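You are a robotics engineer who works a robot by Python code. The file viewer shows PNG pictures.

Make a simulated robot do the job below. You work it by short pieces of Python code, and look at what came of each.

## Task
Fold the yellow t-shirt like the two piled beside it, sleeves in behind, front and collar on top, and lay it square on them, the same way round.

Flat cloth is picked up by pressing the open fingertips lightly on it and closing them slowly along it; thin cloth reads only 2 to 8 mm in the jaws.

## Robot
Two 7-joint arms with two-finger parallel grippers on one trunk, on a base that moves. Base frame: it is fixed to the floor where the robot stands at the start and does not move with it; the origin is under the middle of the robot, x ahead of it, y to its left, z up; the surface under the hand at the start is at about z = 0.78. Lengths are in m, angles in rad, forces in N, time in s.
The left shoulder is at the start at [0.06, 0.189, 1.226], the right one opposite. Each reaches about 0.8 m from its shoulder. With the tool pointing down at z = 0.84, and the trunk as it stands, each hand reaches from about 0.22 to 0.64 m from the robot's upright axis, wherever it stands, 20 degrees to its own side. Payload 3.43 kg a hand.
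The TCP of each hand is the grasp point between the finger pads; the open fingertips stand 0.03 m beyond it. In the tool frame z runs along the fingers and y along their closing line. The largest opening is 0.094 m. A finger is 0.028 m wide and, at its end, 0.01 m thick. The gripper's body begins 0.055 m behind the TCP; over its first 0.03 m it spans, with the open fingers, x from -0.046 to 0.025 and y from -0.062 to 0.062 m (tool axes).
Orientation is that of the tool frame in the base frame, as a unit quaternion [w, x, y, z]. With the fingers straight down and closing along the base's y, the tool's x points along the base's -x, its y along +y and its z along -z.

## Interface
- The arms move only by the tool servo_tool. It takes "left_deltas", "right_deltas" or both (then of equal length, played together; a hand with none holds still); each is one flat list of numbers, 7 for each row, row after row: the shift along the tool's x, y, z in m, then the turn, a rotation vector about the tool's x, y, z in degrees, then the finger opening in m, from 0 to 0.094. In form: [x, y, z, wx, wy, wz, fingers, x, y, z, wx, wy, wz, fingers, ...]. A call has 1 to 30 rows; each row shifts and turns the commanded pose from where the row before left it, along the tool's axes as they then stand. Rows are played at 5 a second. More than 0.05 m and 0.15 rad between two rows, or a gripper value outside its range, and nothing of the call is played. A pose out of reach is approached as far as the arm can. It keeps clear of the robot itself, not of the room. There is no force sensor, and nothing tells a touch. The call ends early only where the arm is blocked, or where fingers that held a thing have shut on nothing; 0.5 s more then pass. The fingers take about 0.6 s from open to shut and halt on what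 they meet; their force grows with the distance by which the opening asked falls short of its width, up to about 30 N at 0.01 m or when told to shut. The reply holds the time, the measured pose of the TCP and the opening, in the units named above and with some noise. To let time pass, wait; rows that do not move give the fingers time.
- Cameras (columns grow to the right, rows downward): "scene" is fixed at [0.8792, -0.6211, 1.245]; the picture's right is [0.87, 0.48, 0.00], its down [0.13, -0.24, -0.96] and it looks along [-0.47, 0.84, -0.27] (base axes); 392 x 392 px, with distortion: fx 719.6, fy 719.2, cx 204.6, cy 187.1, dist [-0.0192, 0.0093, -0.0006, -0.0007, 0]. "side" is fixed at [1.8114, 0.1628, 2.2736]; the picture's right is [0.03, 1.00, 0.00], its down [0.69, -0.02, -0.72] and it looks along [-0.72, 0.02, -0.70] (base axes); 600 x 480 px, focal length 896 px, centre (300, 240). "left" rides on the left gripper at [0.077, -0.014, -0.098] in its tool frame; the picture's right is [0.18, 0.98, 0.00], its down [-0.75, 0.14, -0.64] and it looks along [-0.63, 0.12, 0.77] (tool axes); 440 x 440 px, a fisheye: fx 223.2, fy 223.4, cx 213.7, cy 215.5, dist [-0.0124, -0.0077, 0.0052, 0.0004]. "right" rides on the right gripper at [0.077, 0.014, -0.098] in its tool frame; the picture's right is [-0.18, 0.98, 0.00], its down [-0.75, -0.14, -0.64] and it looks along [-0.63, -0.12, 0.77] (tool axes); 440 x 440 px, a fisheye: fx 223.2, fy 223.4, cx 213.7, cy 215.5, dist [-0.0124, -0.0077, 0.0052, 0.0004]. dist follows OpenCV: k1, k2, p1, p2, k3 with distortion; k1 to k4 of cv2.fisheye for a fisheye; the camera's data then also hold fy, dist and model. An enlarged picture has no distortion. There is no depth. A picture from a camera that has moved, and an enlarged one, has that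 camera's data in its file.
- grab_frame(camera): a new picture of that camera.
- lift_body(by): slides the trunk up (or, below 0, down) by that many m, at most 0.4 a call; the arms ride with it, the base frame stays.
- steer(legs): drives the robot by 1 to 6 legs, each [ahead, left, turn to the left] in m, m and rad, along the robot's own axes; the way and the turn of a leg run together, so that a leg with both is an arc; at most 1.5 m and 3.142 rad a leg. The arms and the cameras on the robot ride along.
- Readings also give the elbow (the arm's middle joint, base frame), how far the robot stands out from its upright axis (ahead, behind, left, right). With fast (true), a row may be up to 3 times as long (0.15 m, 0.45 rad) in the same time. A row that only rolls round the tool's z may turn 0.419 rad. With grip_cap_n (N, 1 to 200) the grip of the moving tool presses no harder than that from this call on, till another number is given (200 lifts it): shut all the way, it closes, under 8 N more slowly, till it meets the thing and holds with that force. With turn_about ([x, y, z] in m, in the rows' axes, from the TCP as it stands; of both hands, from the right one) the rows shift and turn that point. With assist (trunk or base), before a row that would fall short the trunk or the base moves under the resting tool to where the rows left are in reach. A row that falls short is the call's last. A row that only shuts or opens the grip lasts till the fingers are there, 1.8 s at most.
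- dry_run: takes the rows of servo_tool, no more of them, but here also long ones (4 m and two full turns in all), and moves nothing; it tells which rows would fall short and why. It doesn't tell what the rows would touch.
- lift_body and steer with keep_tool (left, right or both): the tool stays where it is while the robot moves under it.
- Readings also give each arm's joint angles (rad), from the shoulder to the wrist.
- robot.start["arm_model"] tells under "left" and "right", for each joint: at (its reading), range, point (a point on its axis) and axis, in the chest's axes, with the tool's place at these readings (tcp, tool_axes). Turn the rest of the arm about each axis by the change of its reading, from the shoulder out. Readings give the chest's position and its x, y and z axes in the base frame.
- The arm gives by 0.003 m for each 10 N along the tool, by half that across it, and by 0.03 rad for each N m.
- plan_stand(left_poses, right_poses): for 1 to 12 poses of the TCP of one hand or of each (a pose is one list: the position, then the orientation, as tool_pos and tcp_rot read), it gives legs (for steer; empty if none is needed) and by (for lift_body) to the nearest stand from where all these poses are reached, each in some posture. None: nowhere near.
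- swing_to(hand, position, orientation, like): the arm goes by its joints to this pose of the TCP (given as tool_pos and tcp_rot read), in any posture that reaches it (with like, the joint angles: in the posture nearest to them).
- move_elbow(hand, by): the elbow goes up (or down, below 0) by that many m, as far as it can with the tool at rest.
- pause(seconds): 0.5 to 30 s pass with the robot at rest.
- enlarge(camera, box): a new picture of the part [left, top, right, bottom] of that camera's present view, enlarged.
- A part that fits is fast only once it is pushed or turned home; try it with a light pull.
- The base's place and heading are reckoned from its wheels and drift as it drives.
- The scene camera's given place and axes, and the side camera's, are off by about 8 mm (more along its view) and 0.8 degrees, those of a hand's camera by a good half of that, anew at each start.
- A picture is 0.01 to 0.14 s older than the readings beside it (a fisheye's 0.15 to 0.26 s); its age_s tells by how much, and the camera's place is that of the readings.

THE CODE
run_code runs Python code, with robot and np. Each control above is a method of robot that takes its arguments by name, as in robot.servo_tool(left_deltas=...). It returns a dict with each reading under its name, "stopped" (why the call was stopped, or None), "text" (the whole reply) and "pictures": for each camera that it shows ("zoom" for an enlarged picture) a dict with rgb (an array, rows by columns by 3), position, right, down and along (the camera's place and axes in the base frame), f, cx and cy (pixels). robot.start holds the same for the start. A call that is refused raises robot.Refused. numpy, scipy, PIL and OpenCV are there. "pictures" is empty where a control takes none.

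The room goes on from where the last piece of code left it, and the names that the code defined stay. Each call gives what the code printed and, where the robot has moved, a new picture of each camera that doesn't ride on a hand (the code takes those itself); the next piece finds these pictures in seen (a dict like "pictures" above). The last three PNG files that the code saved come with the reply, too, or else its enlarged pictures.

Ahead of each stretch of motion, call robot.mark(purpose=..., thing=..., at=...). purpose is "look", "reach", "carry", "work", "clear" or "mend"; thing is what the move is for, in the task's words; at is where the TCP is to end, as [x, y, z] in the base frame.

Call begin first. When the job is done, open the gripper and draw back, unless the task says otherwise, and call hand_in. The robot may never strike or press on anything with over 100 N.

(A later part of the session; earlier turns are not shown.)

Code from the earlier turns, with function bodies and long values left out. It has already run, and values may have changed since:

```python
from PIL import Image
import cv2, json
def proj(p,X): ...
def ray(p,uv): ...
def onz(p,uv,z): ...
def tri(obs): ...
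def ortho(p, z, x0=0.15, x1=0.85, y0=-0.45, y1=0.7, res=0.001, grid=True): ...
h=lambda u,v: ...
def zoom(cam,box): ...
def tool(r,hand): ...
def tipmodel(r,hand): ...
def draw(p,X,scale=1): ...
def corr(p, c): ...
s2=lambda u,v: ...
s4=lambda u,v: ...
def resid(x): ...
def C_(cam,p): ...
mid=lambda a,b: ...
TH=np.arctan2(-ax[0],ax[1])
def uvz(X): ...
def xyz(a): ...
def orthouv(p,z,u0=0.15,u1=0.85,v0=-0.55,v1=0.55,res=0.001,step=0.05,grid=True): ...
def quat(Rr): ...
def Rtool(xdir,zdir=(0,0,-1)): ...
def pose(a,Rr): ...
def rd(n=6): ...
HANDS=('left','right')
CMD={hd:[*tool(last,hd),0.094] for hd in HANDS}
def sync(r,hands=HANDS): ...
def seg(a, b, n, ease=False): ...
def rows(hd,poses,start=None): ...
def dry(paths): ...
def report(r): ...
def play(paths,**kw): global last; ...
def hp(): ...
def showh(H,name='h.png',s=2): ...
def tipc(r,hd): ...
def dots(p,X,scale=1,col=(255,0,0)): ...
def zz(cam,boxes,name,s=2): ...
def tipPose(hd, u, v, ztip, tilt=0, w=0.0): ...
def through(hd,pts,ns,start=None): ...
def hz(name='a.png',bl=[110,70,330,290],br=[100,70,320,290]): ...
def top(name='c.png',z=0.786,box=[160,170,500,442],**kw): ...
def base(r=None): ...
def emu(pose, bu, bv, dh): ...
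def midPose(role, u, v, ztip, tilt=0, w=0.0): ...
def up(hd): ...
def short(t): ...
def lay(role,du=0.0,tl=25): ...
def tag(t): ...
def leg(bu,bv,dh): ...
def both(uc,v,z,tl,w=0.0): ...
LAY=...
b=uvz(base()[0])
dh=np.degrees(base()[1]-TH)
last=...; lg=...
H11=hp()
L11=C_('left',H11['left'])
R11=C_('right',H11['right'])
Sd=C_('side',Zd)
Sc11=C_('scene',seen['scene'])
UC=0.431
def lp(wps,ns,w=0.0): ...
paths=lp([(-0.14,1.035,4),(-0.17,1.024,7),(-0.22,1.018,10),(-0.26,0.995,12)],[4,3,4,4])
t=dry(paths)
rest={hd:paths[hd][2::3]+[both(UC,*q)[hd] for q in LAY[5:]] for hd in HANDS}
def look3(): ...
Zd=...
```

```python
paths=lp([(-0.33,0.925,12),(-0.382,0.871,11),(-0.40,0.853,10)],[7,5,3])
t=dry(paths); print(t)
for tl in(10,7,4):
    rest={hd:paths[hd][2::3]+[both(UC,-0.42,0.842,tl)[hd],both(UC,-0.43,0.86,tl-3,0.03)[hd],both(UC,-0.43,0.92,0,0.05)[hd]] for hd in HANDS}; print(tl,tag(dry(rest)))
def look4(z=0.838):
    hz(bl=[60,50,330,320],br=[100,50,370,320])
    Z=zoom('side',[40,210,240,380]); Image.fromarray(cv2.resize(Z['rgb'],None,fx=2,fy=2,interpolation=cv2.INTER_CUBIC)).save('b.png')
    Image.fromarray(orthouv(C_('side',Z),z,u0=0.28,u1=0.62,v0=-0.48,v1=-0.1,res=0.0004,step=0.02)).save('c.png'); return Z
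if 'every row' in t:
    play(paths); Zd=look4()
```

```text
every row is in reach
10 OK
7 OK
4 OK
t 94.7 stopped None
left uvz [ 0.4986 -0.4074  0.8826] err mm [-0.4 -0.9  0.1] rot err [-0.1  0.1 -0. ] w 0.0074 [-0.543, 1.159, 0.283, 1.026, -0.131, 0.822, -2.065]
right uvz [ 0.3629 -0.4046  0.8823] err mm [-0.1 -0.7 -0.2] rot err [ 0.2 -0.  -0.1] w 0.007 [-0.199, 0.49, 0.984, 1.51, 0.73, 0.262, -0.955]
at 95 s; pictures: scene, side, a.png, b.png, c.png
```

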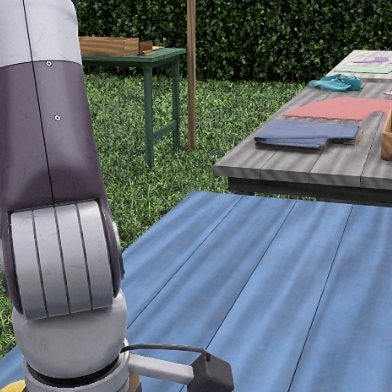

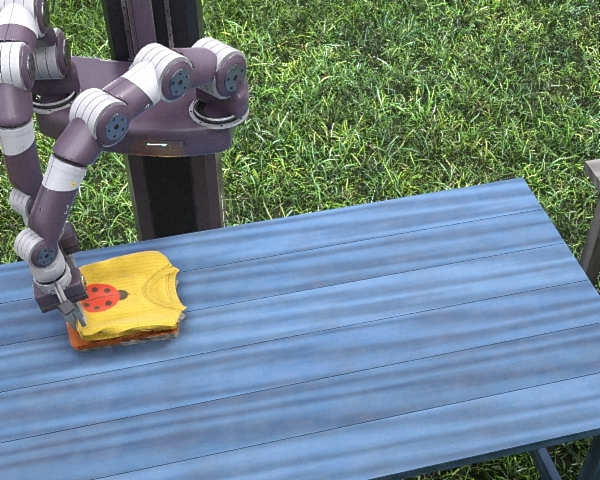

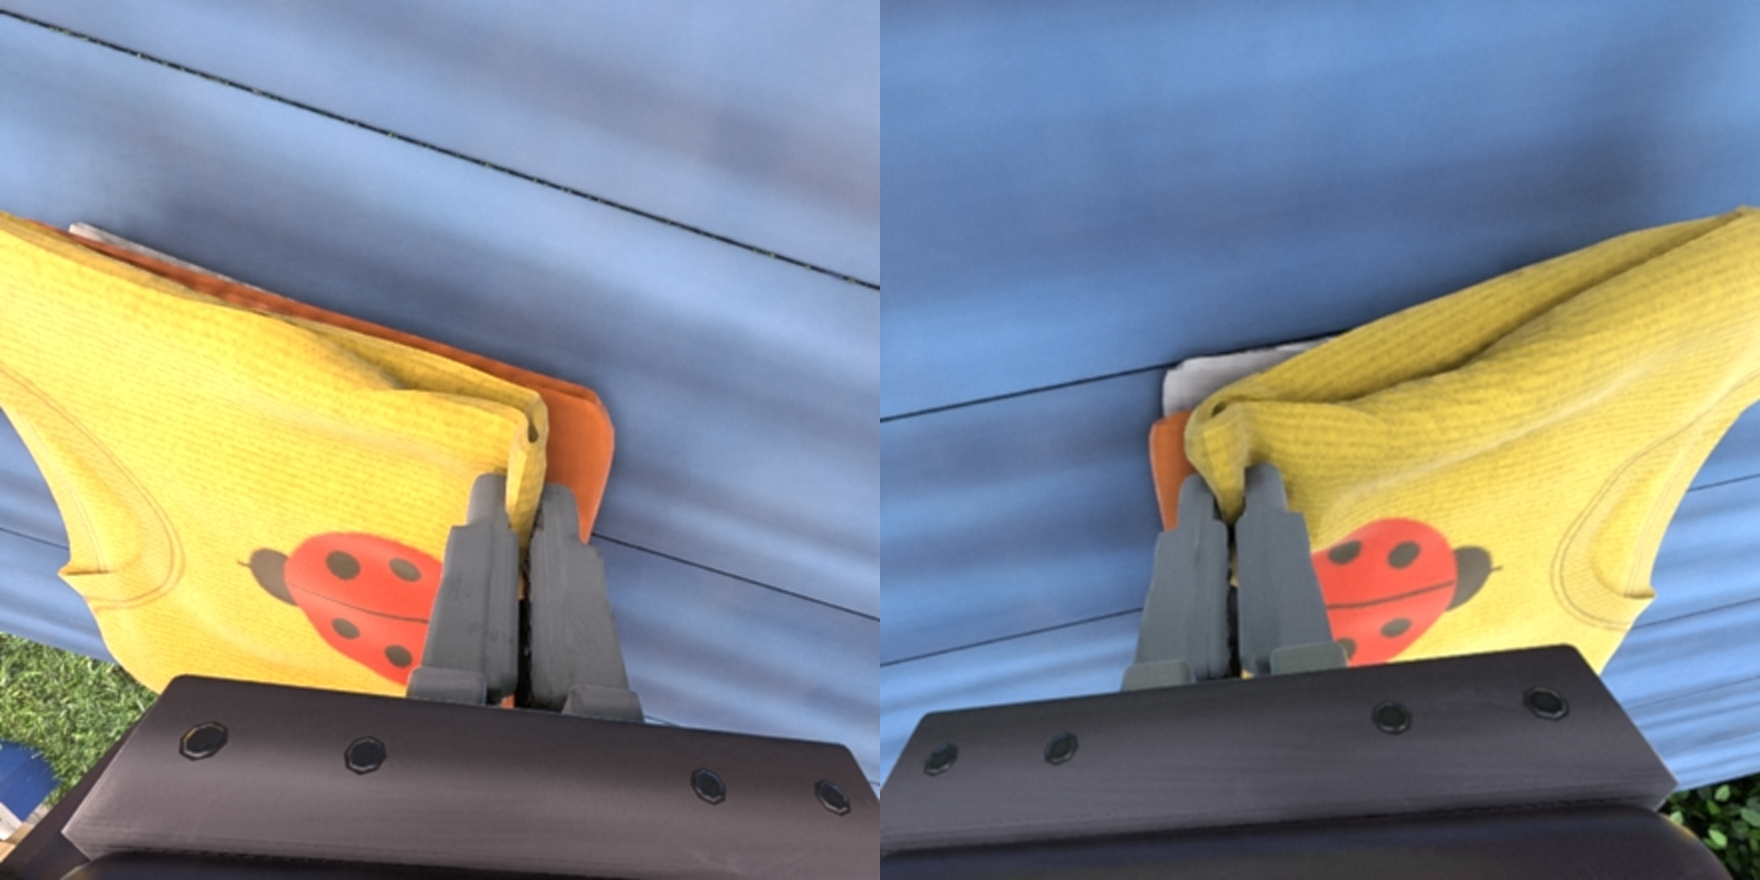

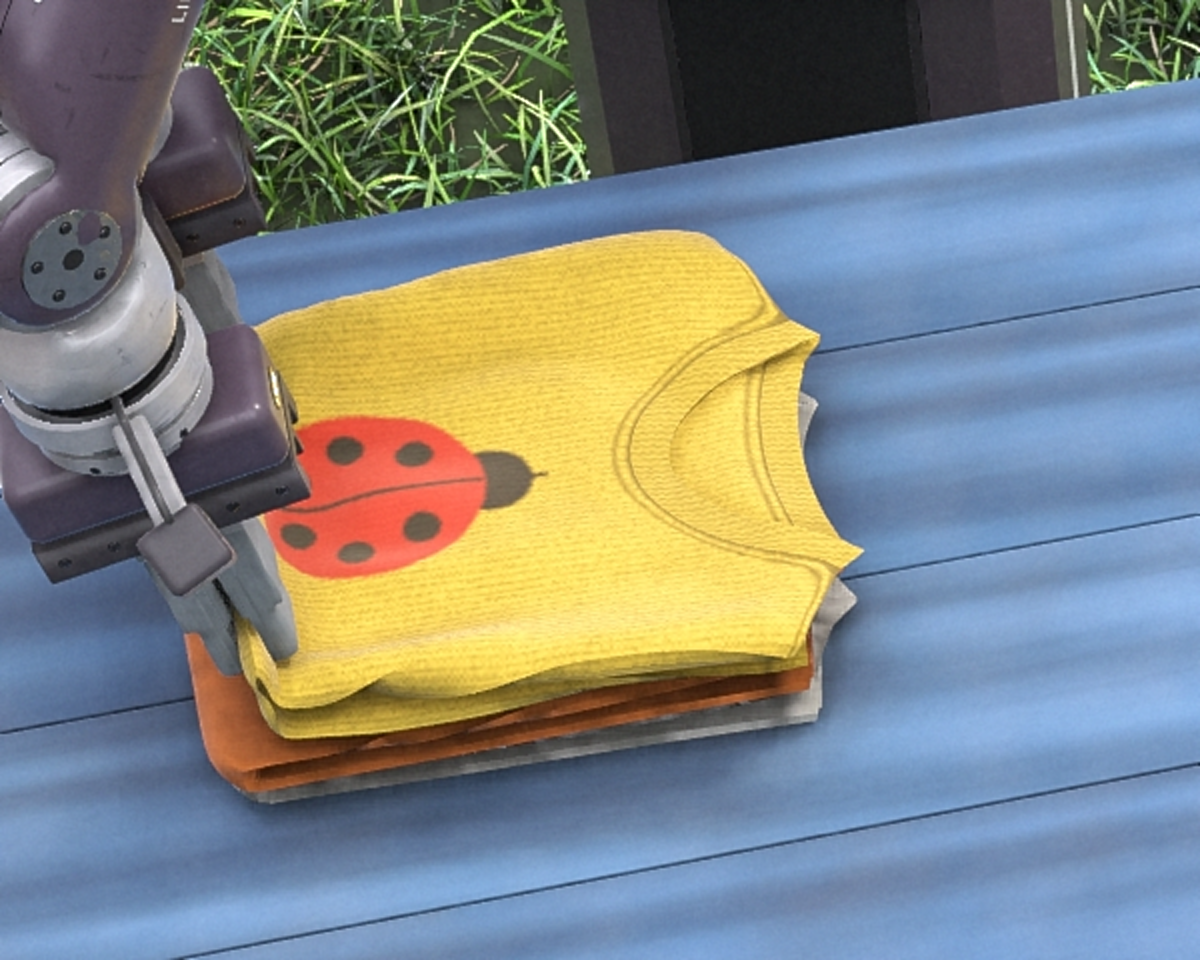

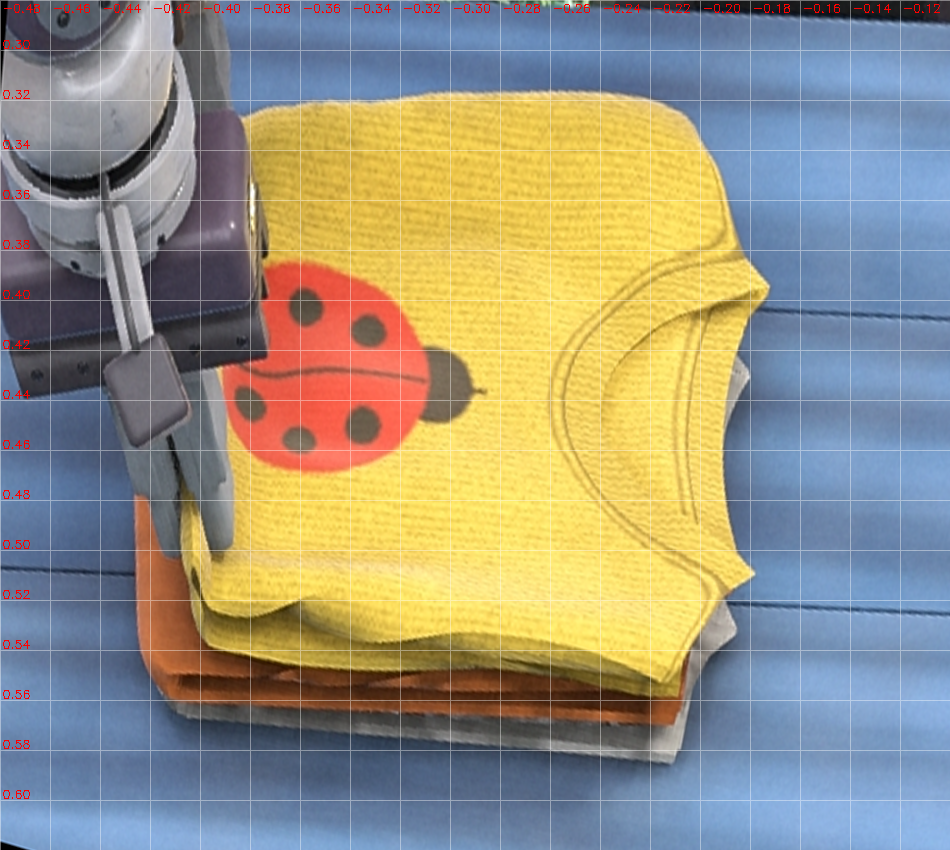

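```python
UC=0.433
paths=lp([(-0.409,0.843,10)],[3])
t=dry(paths); print(t)
if 'every row' in t:
    r=play(paths)
    if not r['stopped']:
        robot.mark(purpose='clear',thing='yellow t-shirt',at=[float(a) for a in xyz([0.50,-0.415,0.98])])
        paths={hd:through(hd,[both(UC,-0.416,0.846,10,0.022)[hd],both(UC,-0.424,0.858,8,0.038)[hd],both(UC,-0.428,0.89,3,0.05)[hd],both(UC,-0.41,0.95,0,0.07)[hd]],[2,2,3,3]) for hd in HANDS}
        t=dry(paths); print(t)
        if 'every row' in t: play(paths)
    H12=hp(); Zd=look4()
```

```text
every row is in reach
t 95.7 stopped None
left uvz [ 0.5014 -0.416   0.8725] err mm [ 0.4 -0.4 -0. ] rot err [ 0.1  0.1 -0. ] w 0.0074 [-0.548, 1.225, 0.253, 0.96, -0.127, 0.853, -2.065]
right uvz [ 0.3647 -0.4137  0.8721] err mm [-0.3 -0.8 -0.4] rot err [ 0.3 -0.   0.1] w 0.007 [-0.171, 0.531, 0.986, 1.468, 0.721, 0.264, -0.974]
every row is in reach
t 98.2 stopped None
left uvz [ 0.5009 -0.412   0.9797] err mm [-0.1 -0.7 -0.3] rot err [ 0.  -0.1 -0.1] w 0.0705 [-0.503, 0.819, 0.339, 1.267, -0.002, 0.716, -2.201]
right uvz [ 0.365  -0.4091  0.9801] err mm [ 0.  -0.4  0.1] rot err [ 0.1 -0.1 -0.1] w 0.0699 [-0.298, 0.407, 0.515, 1.974, 0.007, 0.243, -0.143]
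at 98 s; pictures: scene, side, a.png, b.png, c.png
```

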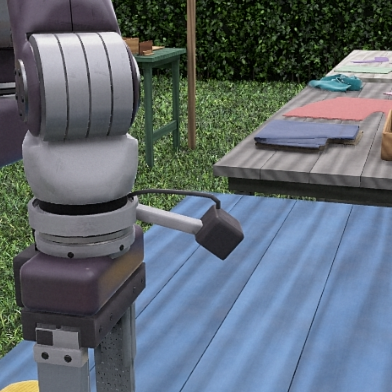

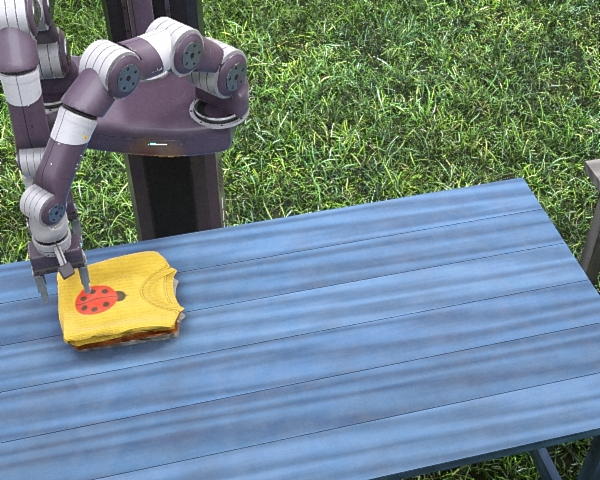

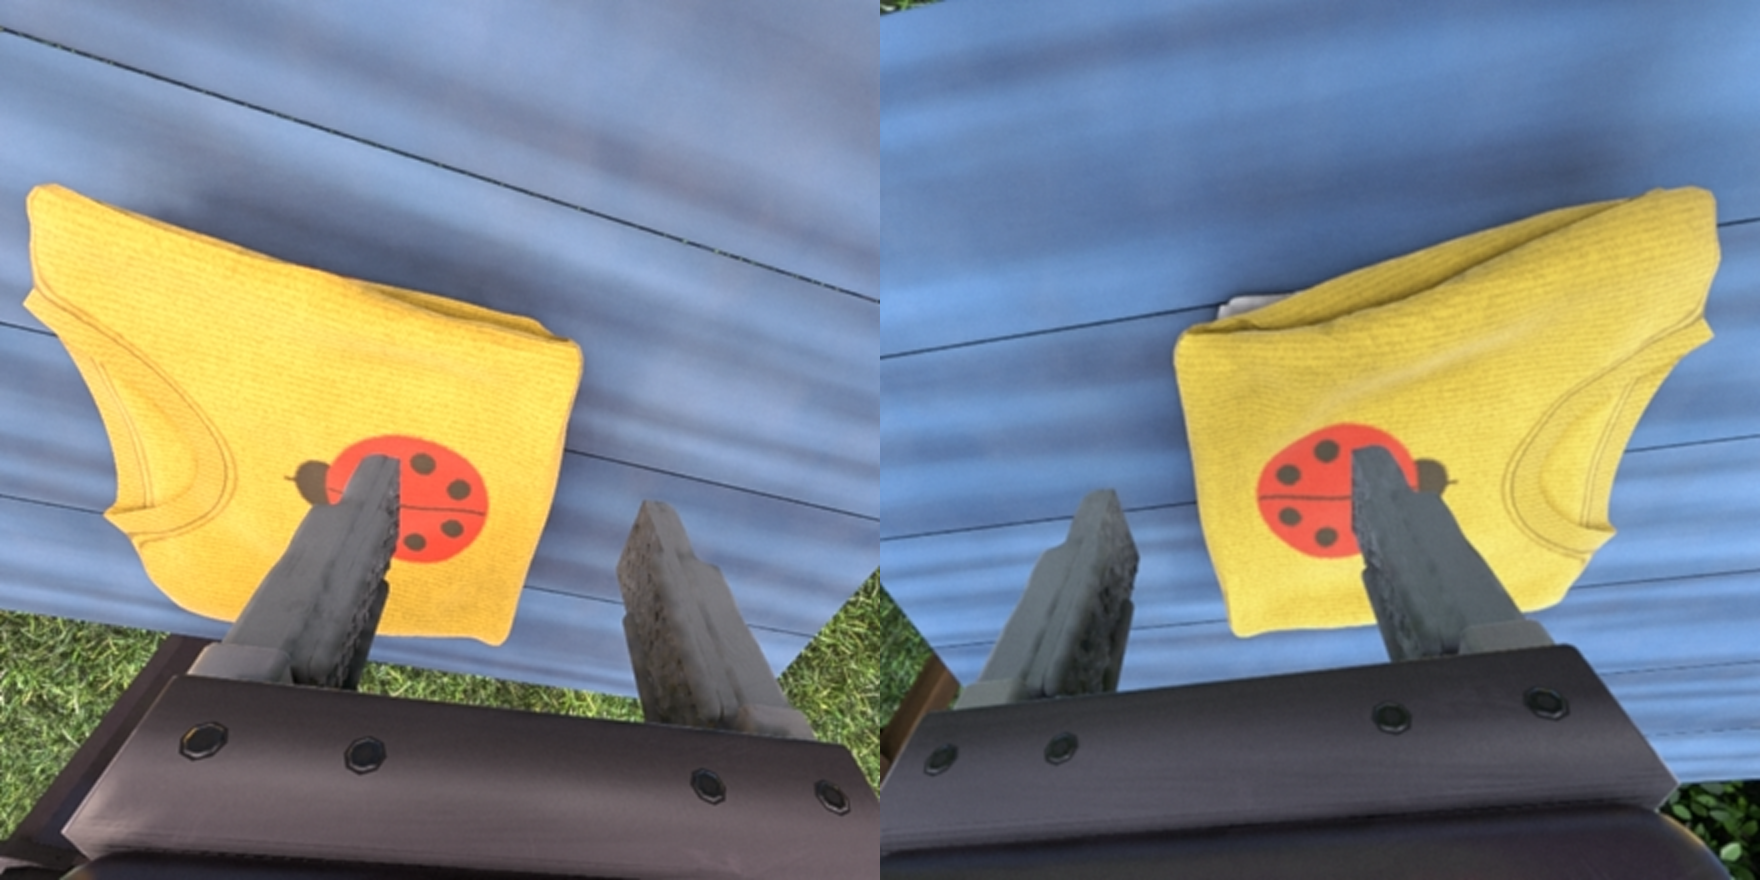

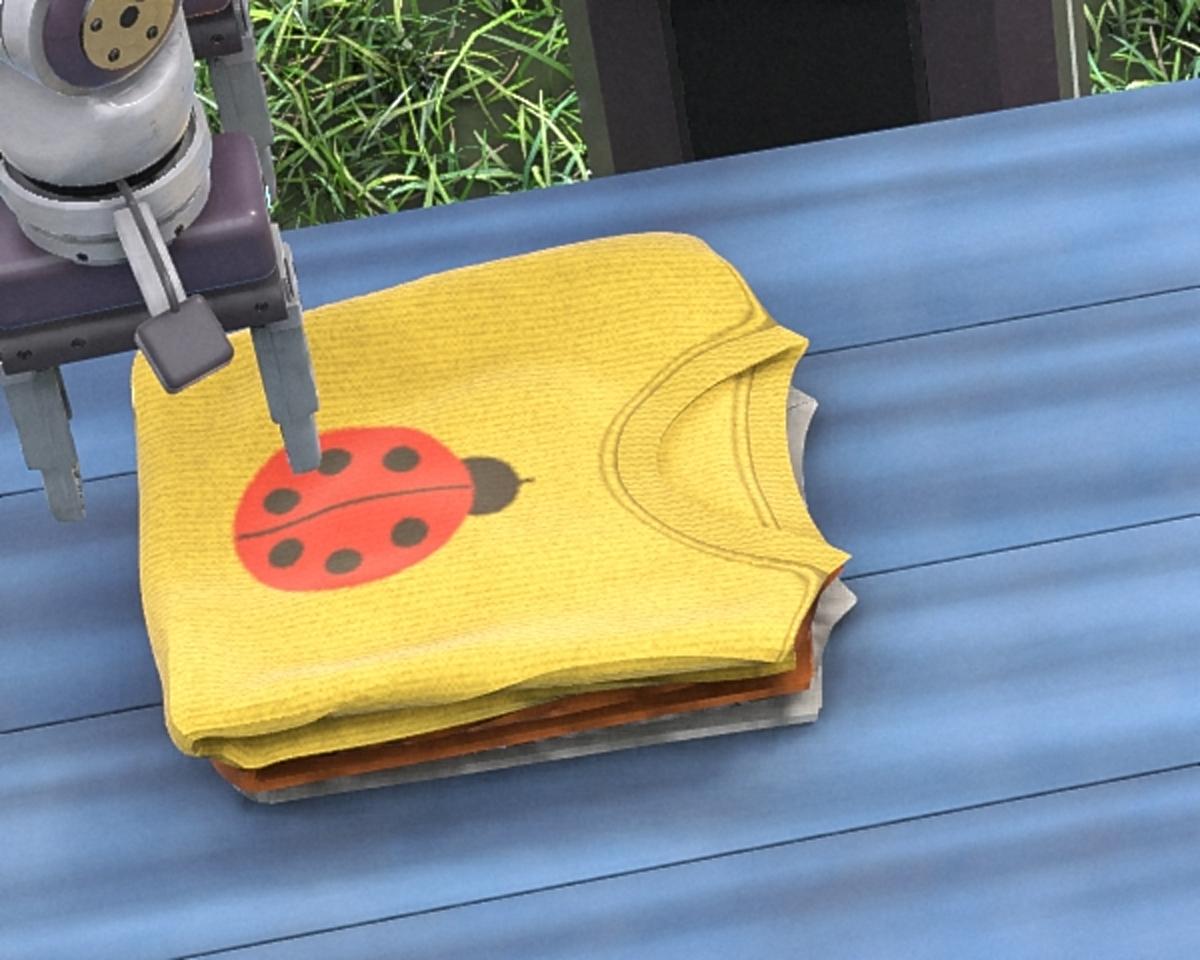

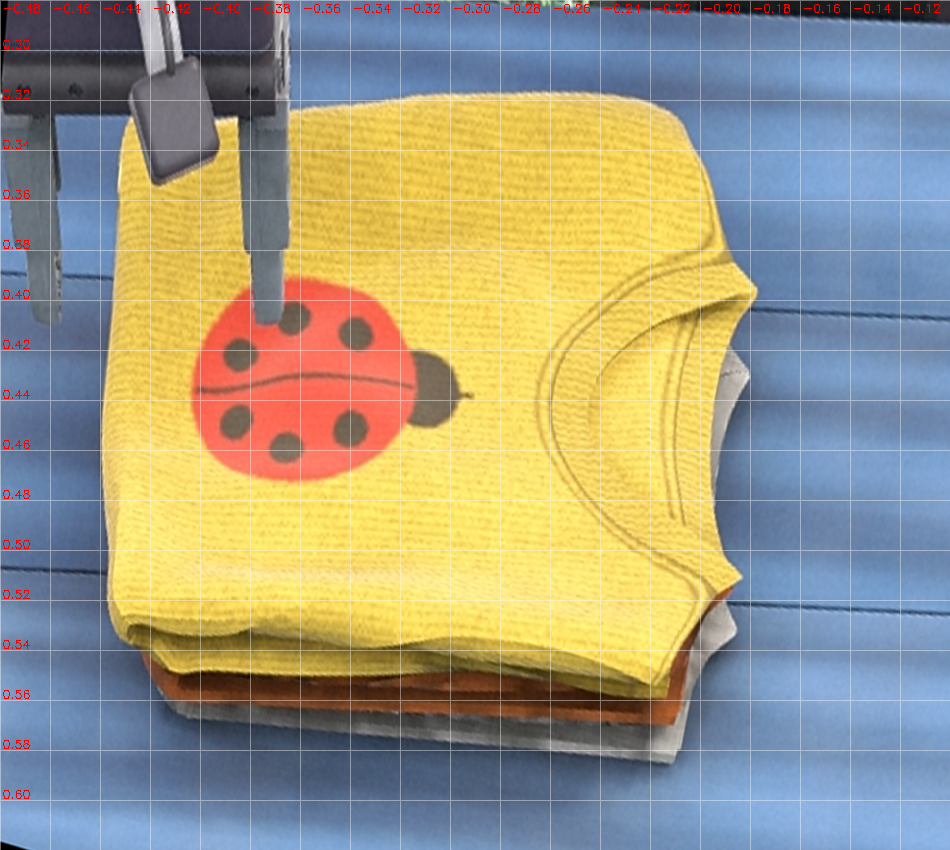

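```python
ZL=C_('left',zoom('left',[60,50,330,320])); ZR=C_('right',zoom('right',[100,50,370,320])); Sd=C_('side',Zd)
for n,o in {'colN':[(ZL,s2(103,516)),(ZR,s2(1714-880,337)),(Sd,s2(808,343))],'colF':[(ZL,s2(23,302)),(ZR,s2(1616-880,533)),(Sd,s2(851,556))],
  'foldF':[(ZL,s2(578,345)),(ZR,s2(1238-880,635)),(Sd,s2(182,742))],'foldN':[(ZL,s2(499,643)),(ZR,s2(1180-880,338)),(Sd,s2(138,352))],
  'shF':[(ZL,s2(32,190)),(ZR,s2(1562-880,602)),(Sd,s2(785,658))],'shN':[(ZL,s2(175,600)),(ZR,s2(1708-880,192)),(Sd,s2(695,238))]}.items():
    X,e=tri(o); print(n,uvz(X).round(3),e)
robot.mark(purpose='clear',thing='yellow t-shirt',at=[float(a) for a in xyz([0.44,-0.31,1.08])])
paths={'left':seg(CMD['left'],midPose('far',0.44,-0.31,1.05,0,0.094),7,True),'right':seg(CMD['right'],midPose('near',0.29,-0.45,1.05,0,0.094),7,True)}
t=dry(paths); print(t)
if 'every row' in t:
    play(paths); Zd=look4()
```

```text
colN [ 0.384 -0.179  0.829] [array([-3. , -3.9]), array([-0.2, -2.3]), array([-3.7, -3.6])]
colF [ 0.498 -0.184  0.828] [array([-5.9, -5.9]), array([-0.5, -2.5]), array([-3.6, -2.6])]
foldF [ 0.53  -0.433  0.845] [array([ 0.3, -6.3]), array([-0.1, -1.6]), array([-2.6, -5.5])]
foldN [ 0.336 -0.427  0.85 ] [array([ 0.6, -2.3]), array([0.3, 0.1]), array([-0.6, -4.2])]
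shF [ 0.544 -0.214  0.837] [array([ -7.4, -10. ]), array([-4.3, -2.5]), array([ 0.6, -7.9])]
shN [ 0.325 -0.21   0.837] [array([ 0.6, -1.6]), array([ 2.7, -1.1]), array([-1.4, -1.3])]
every row is in reach
t 100.0 stopped None
left uvz [ 0.4397 -0.3112  1.0803] err mm [-0.3 -1.2  0.3] rot err [ 0.2 -0.1  0. ] w 0.0916 [-0.476, 0.262, 0.436, 1.784, -0.007, 0.66, -2.22]
right uvz [ 0.2901 -0.4509  1.0799] err mm [ 0.1 -0.9 -0.1] rot err [ 0.2 -0.1 -0.1] w 0.092 [-0.086, 0.012, 0.414, 2.269, 0.009, 0.442, -0.358]
at 100 s; pictures: scene, side, a.png, b.png, c.png
```

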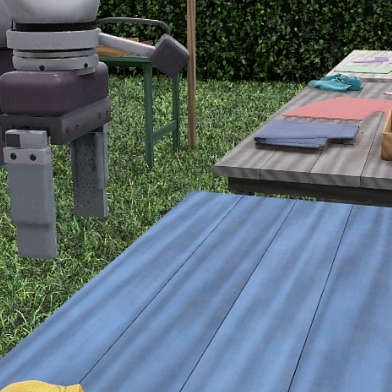

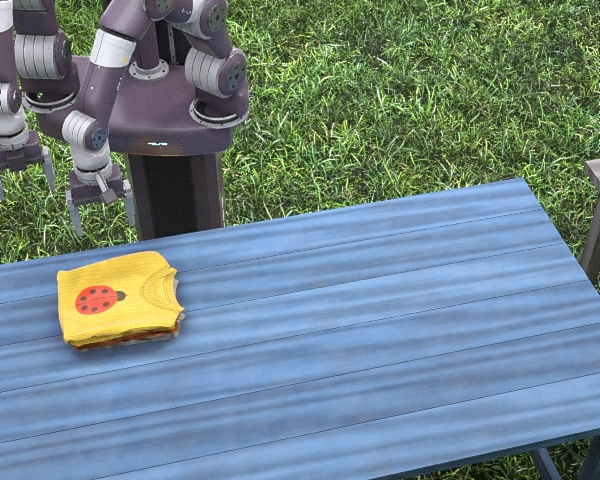

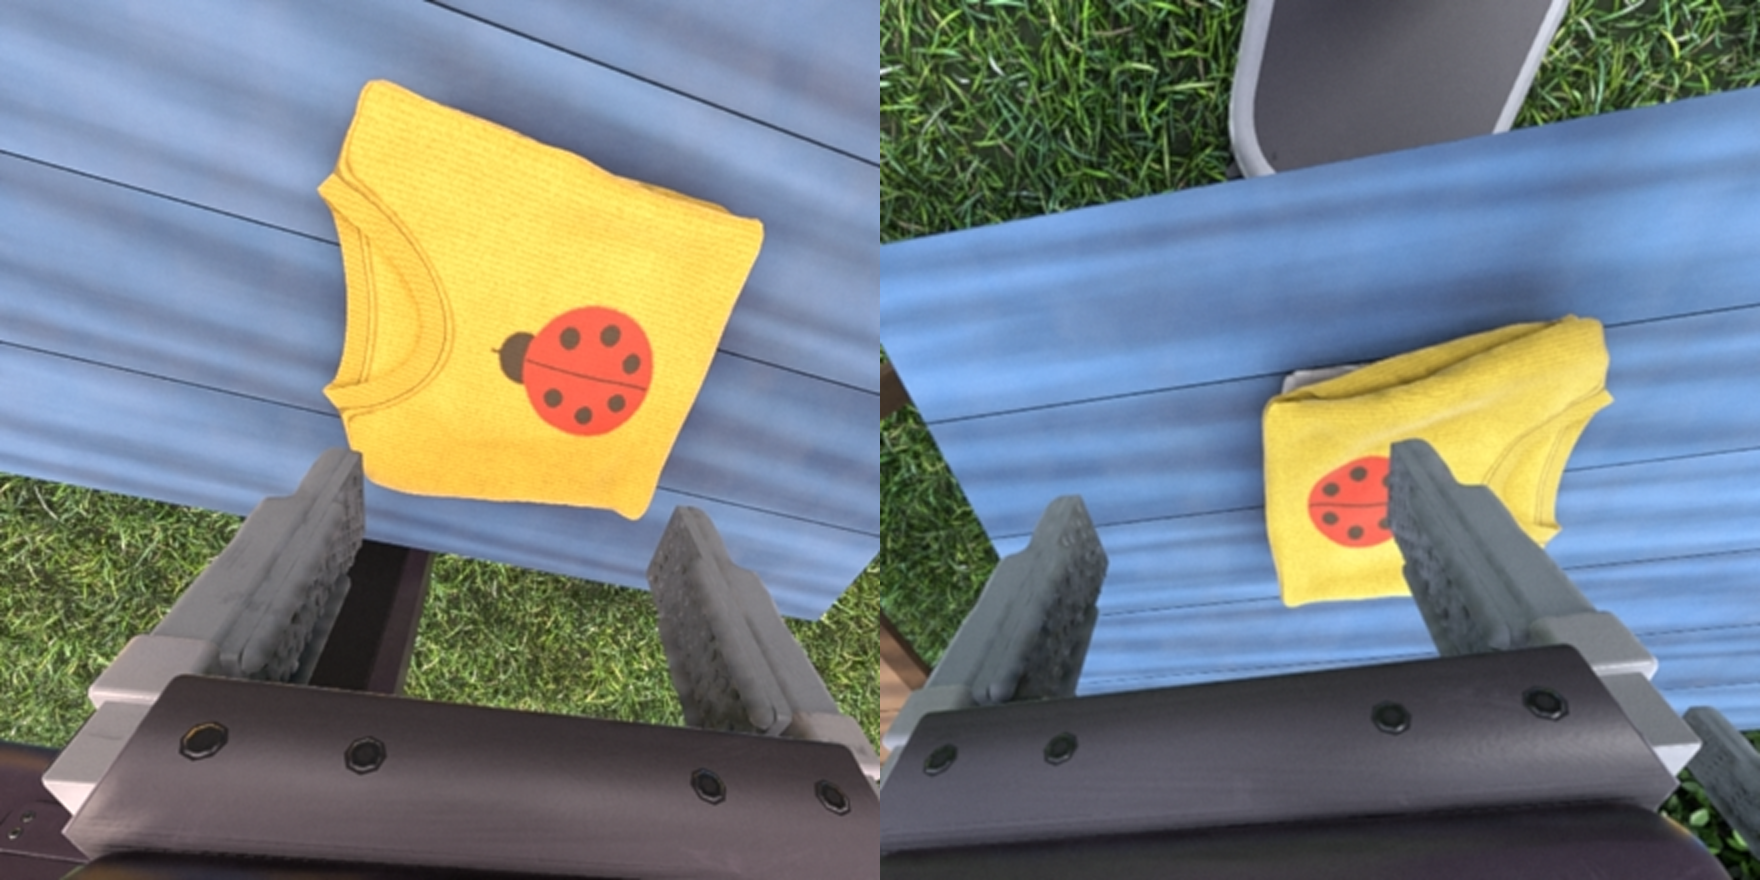

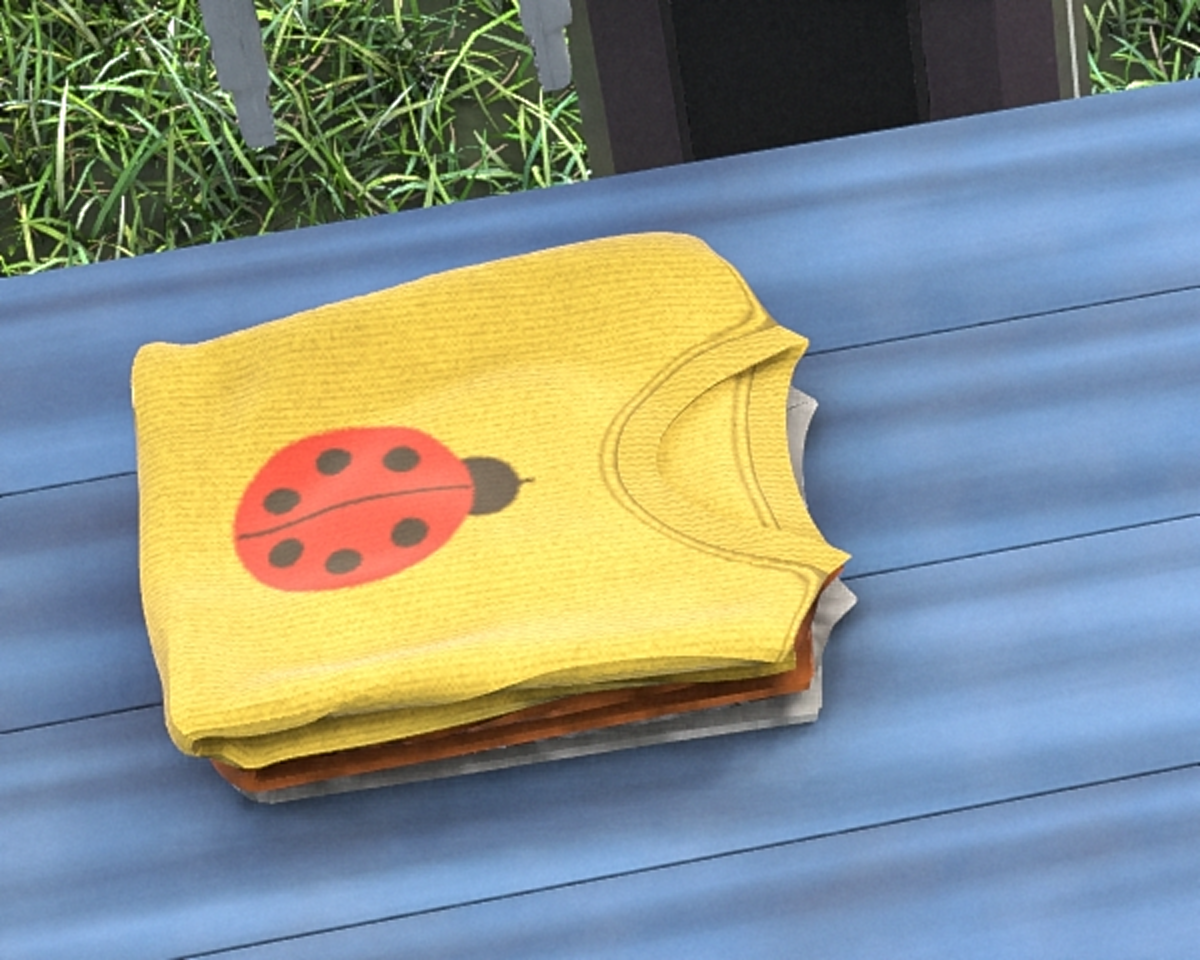

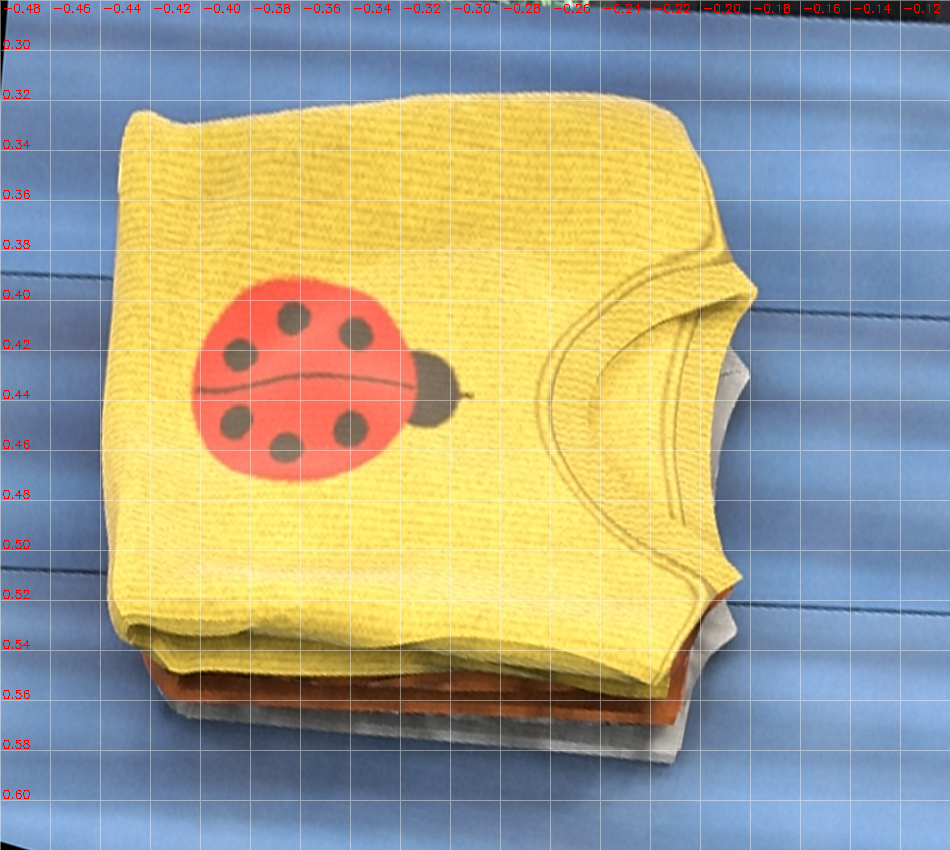

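Request:
hand_in()

```text
Handed in.
```

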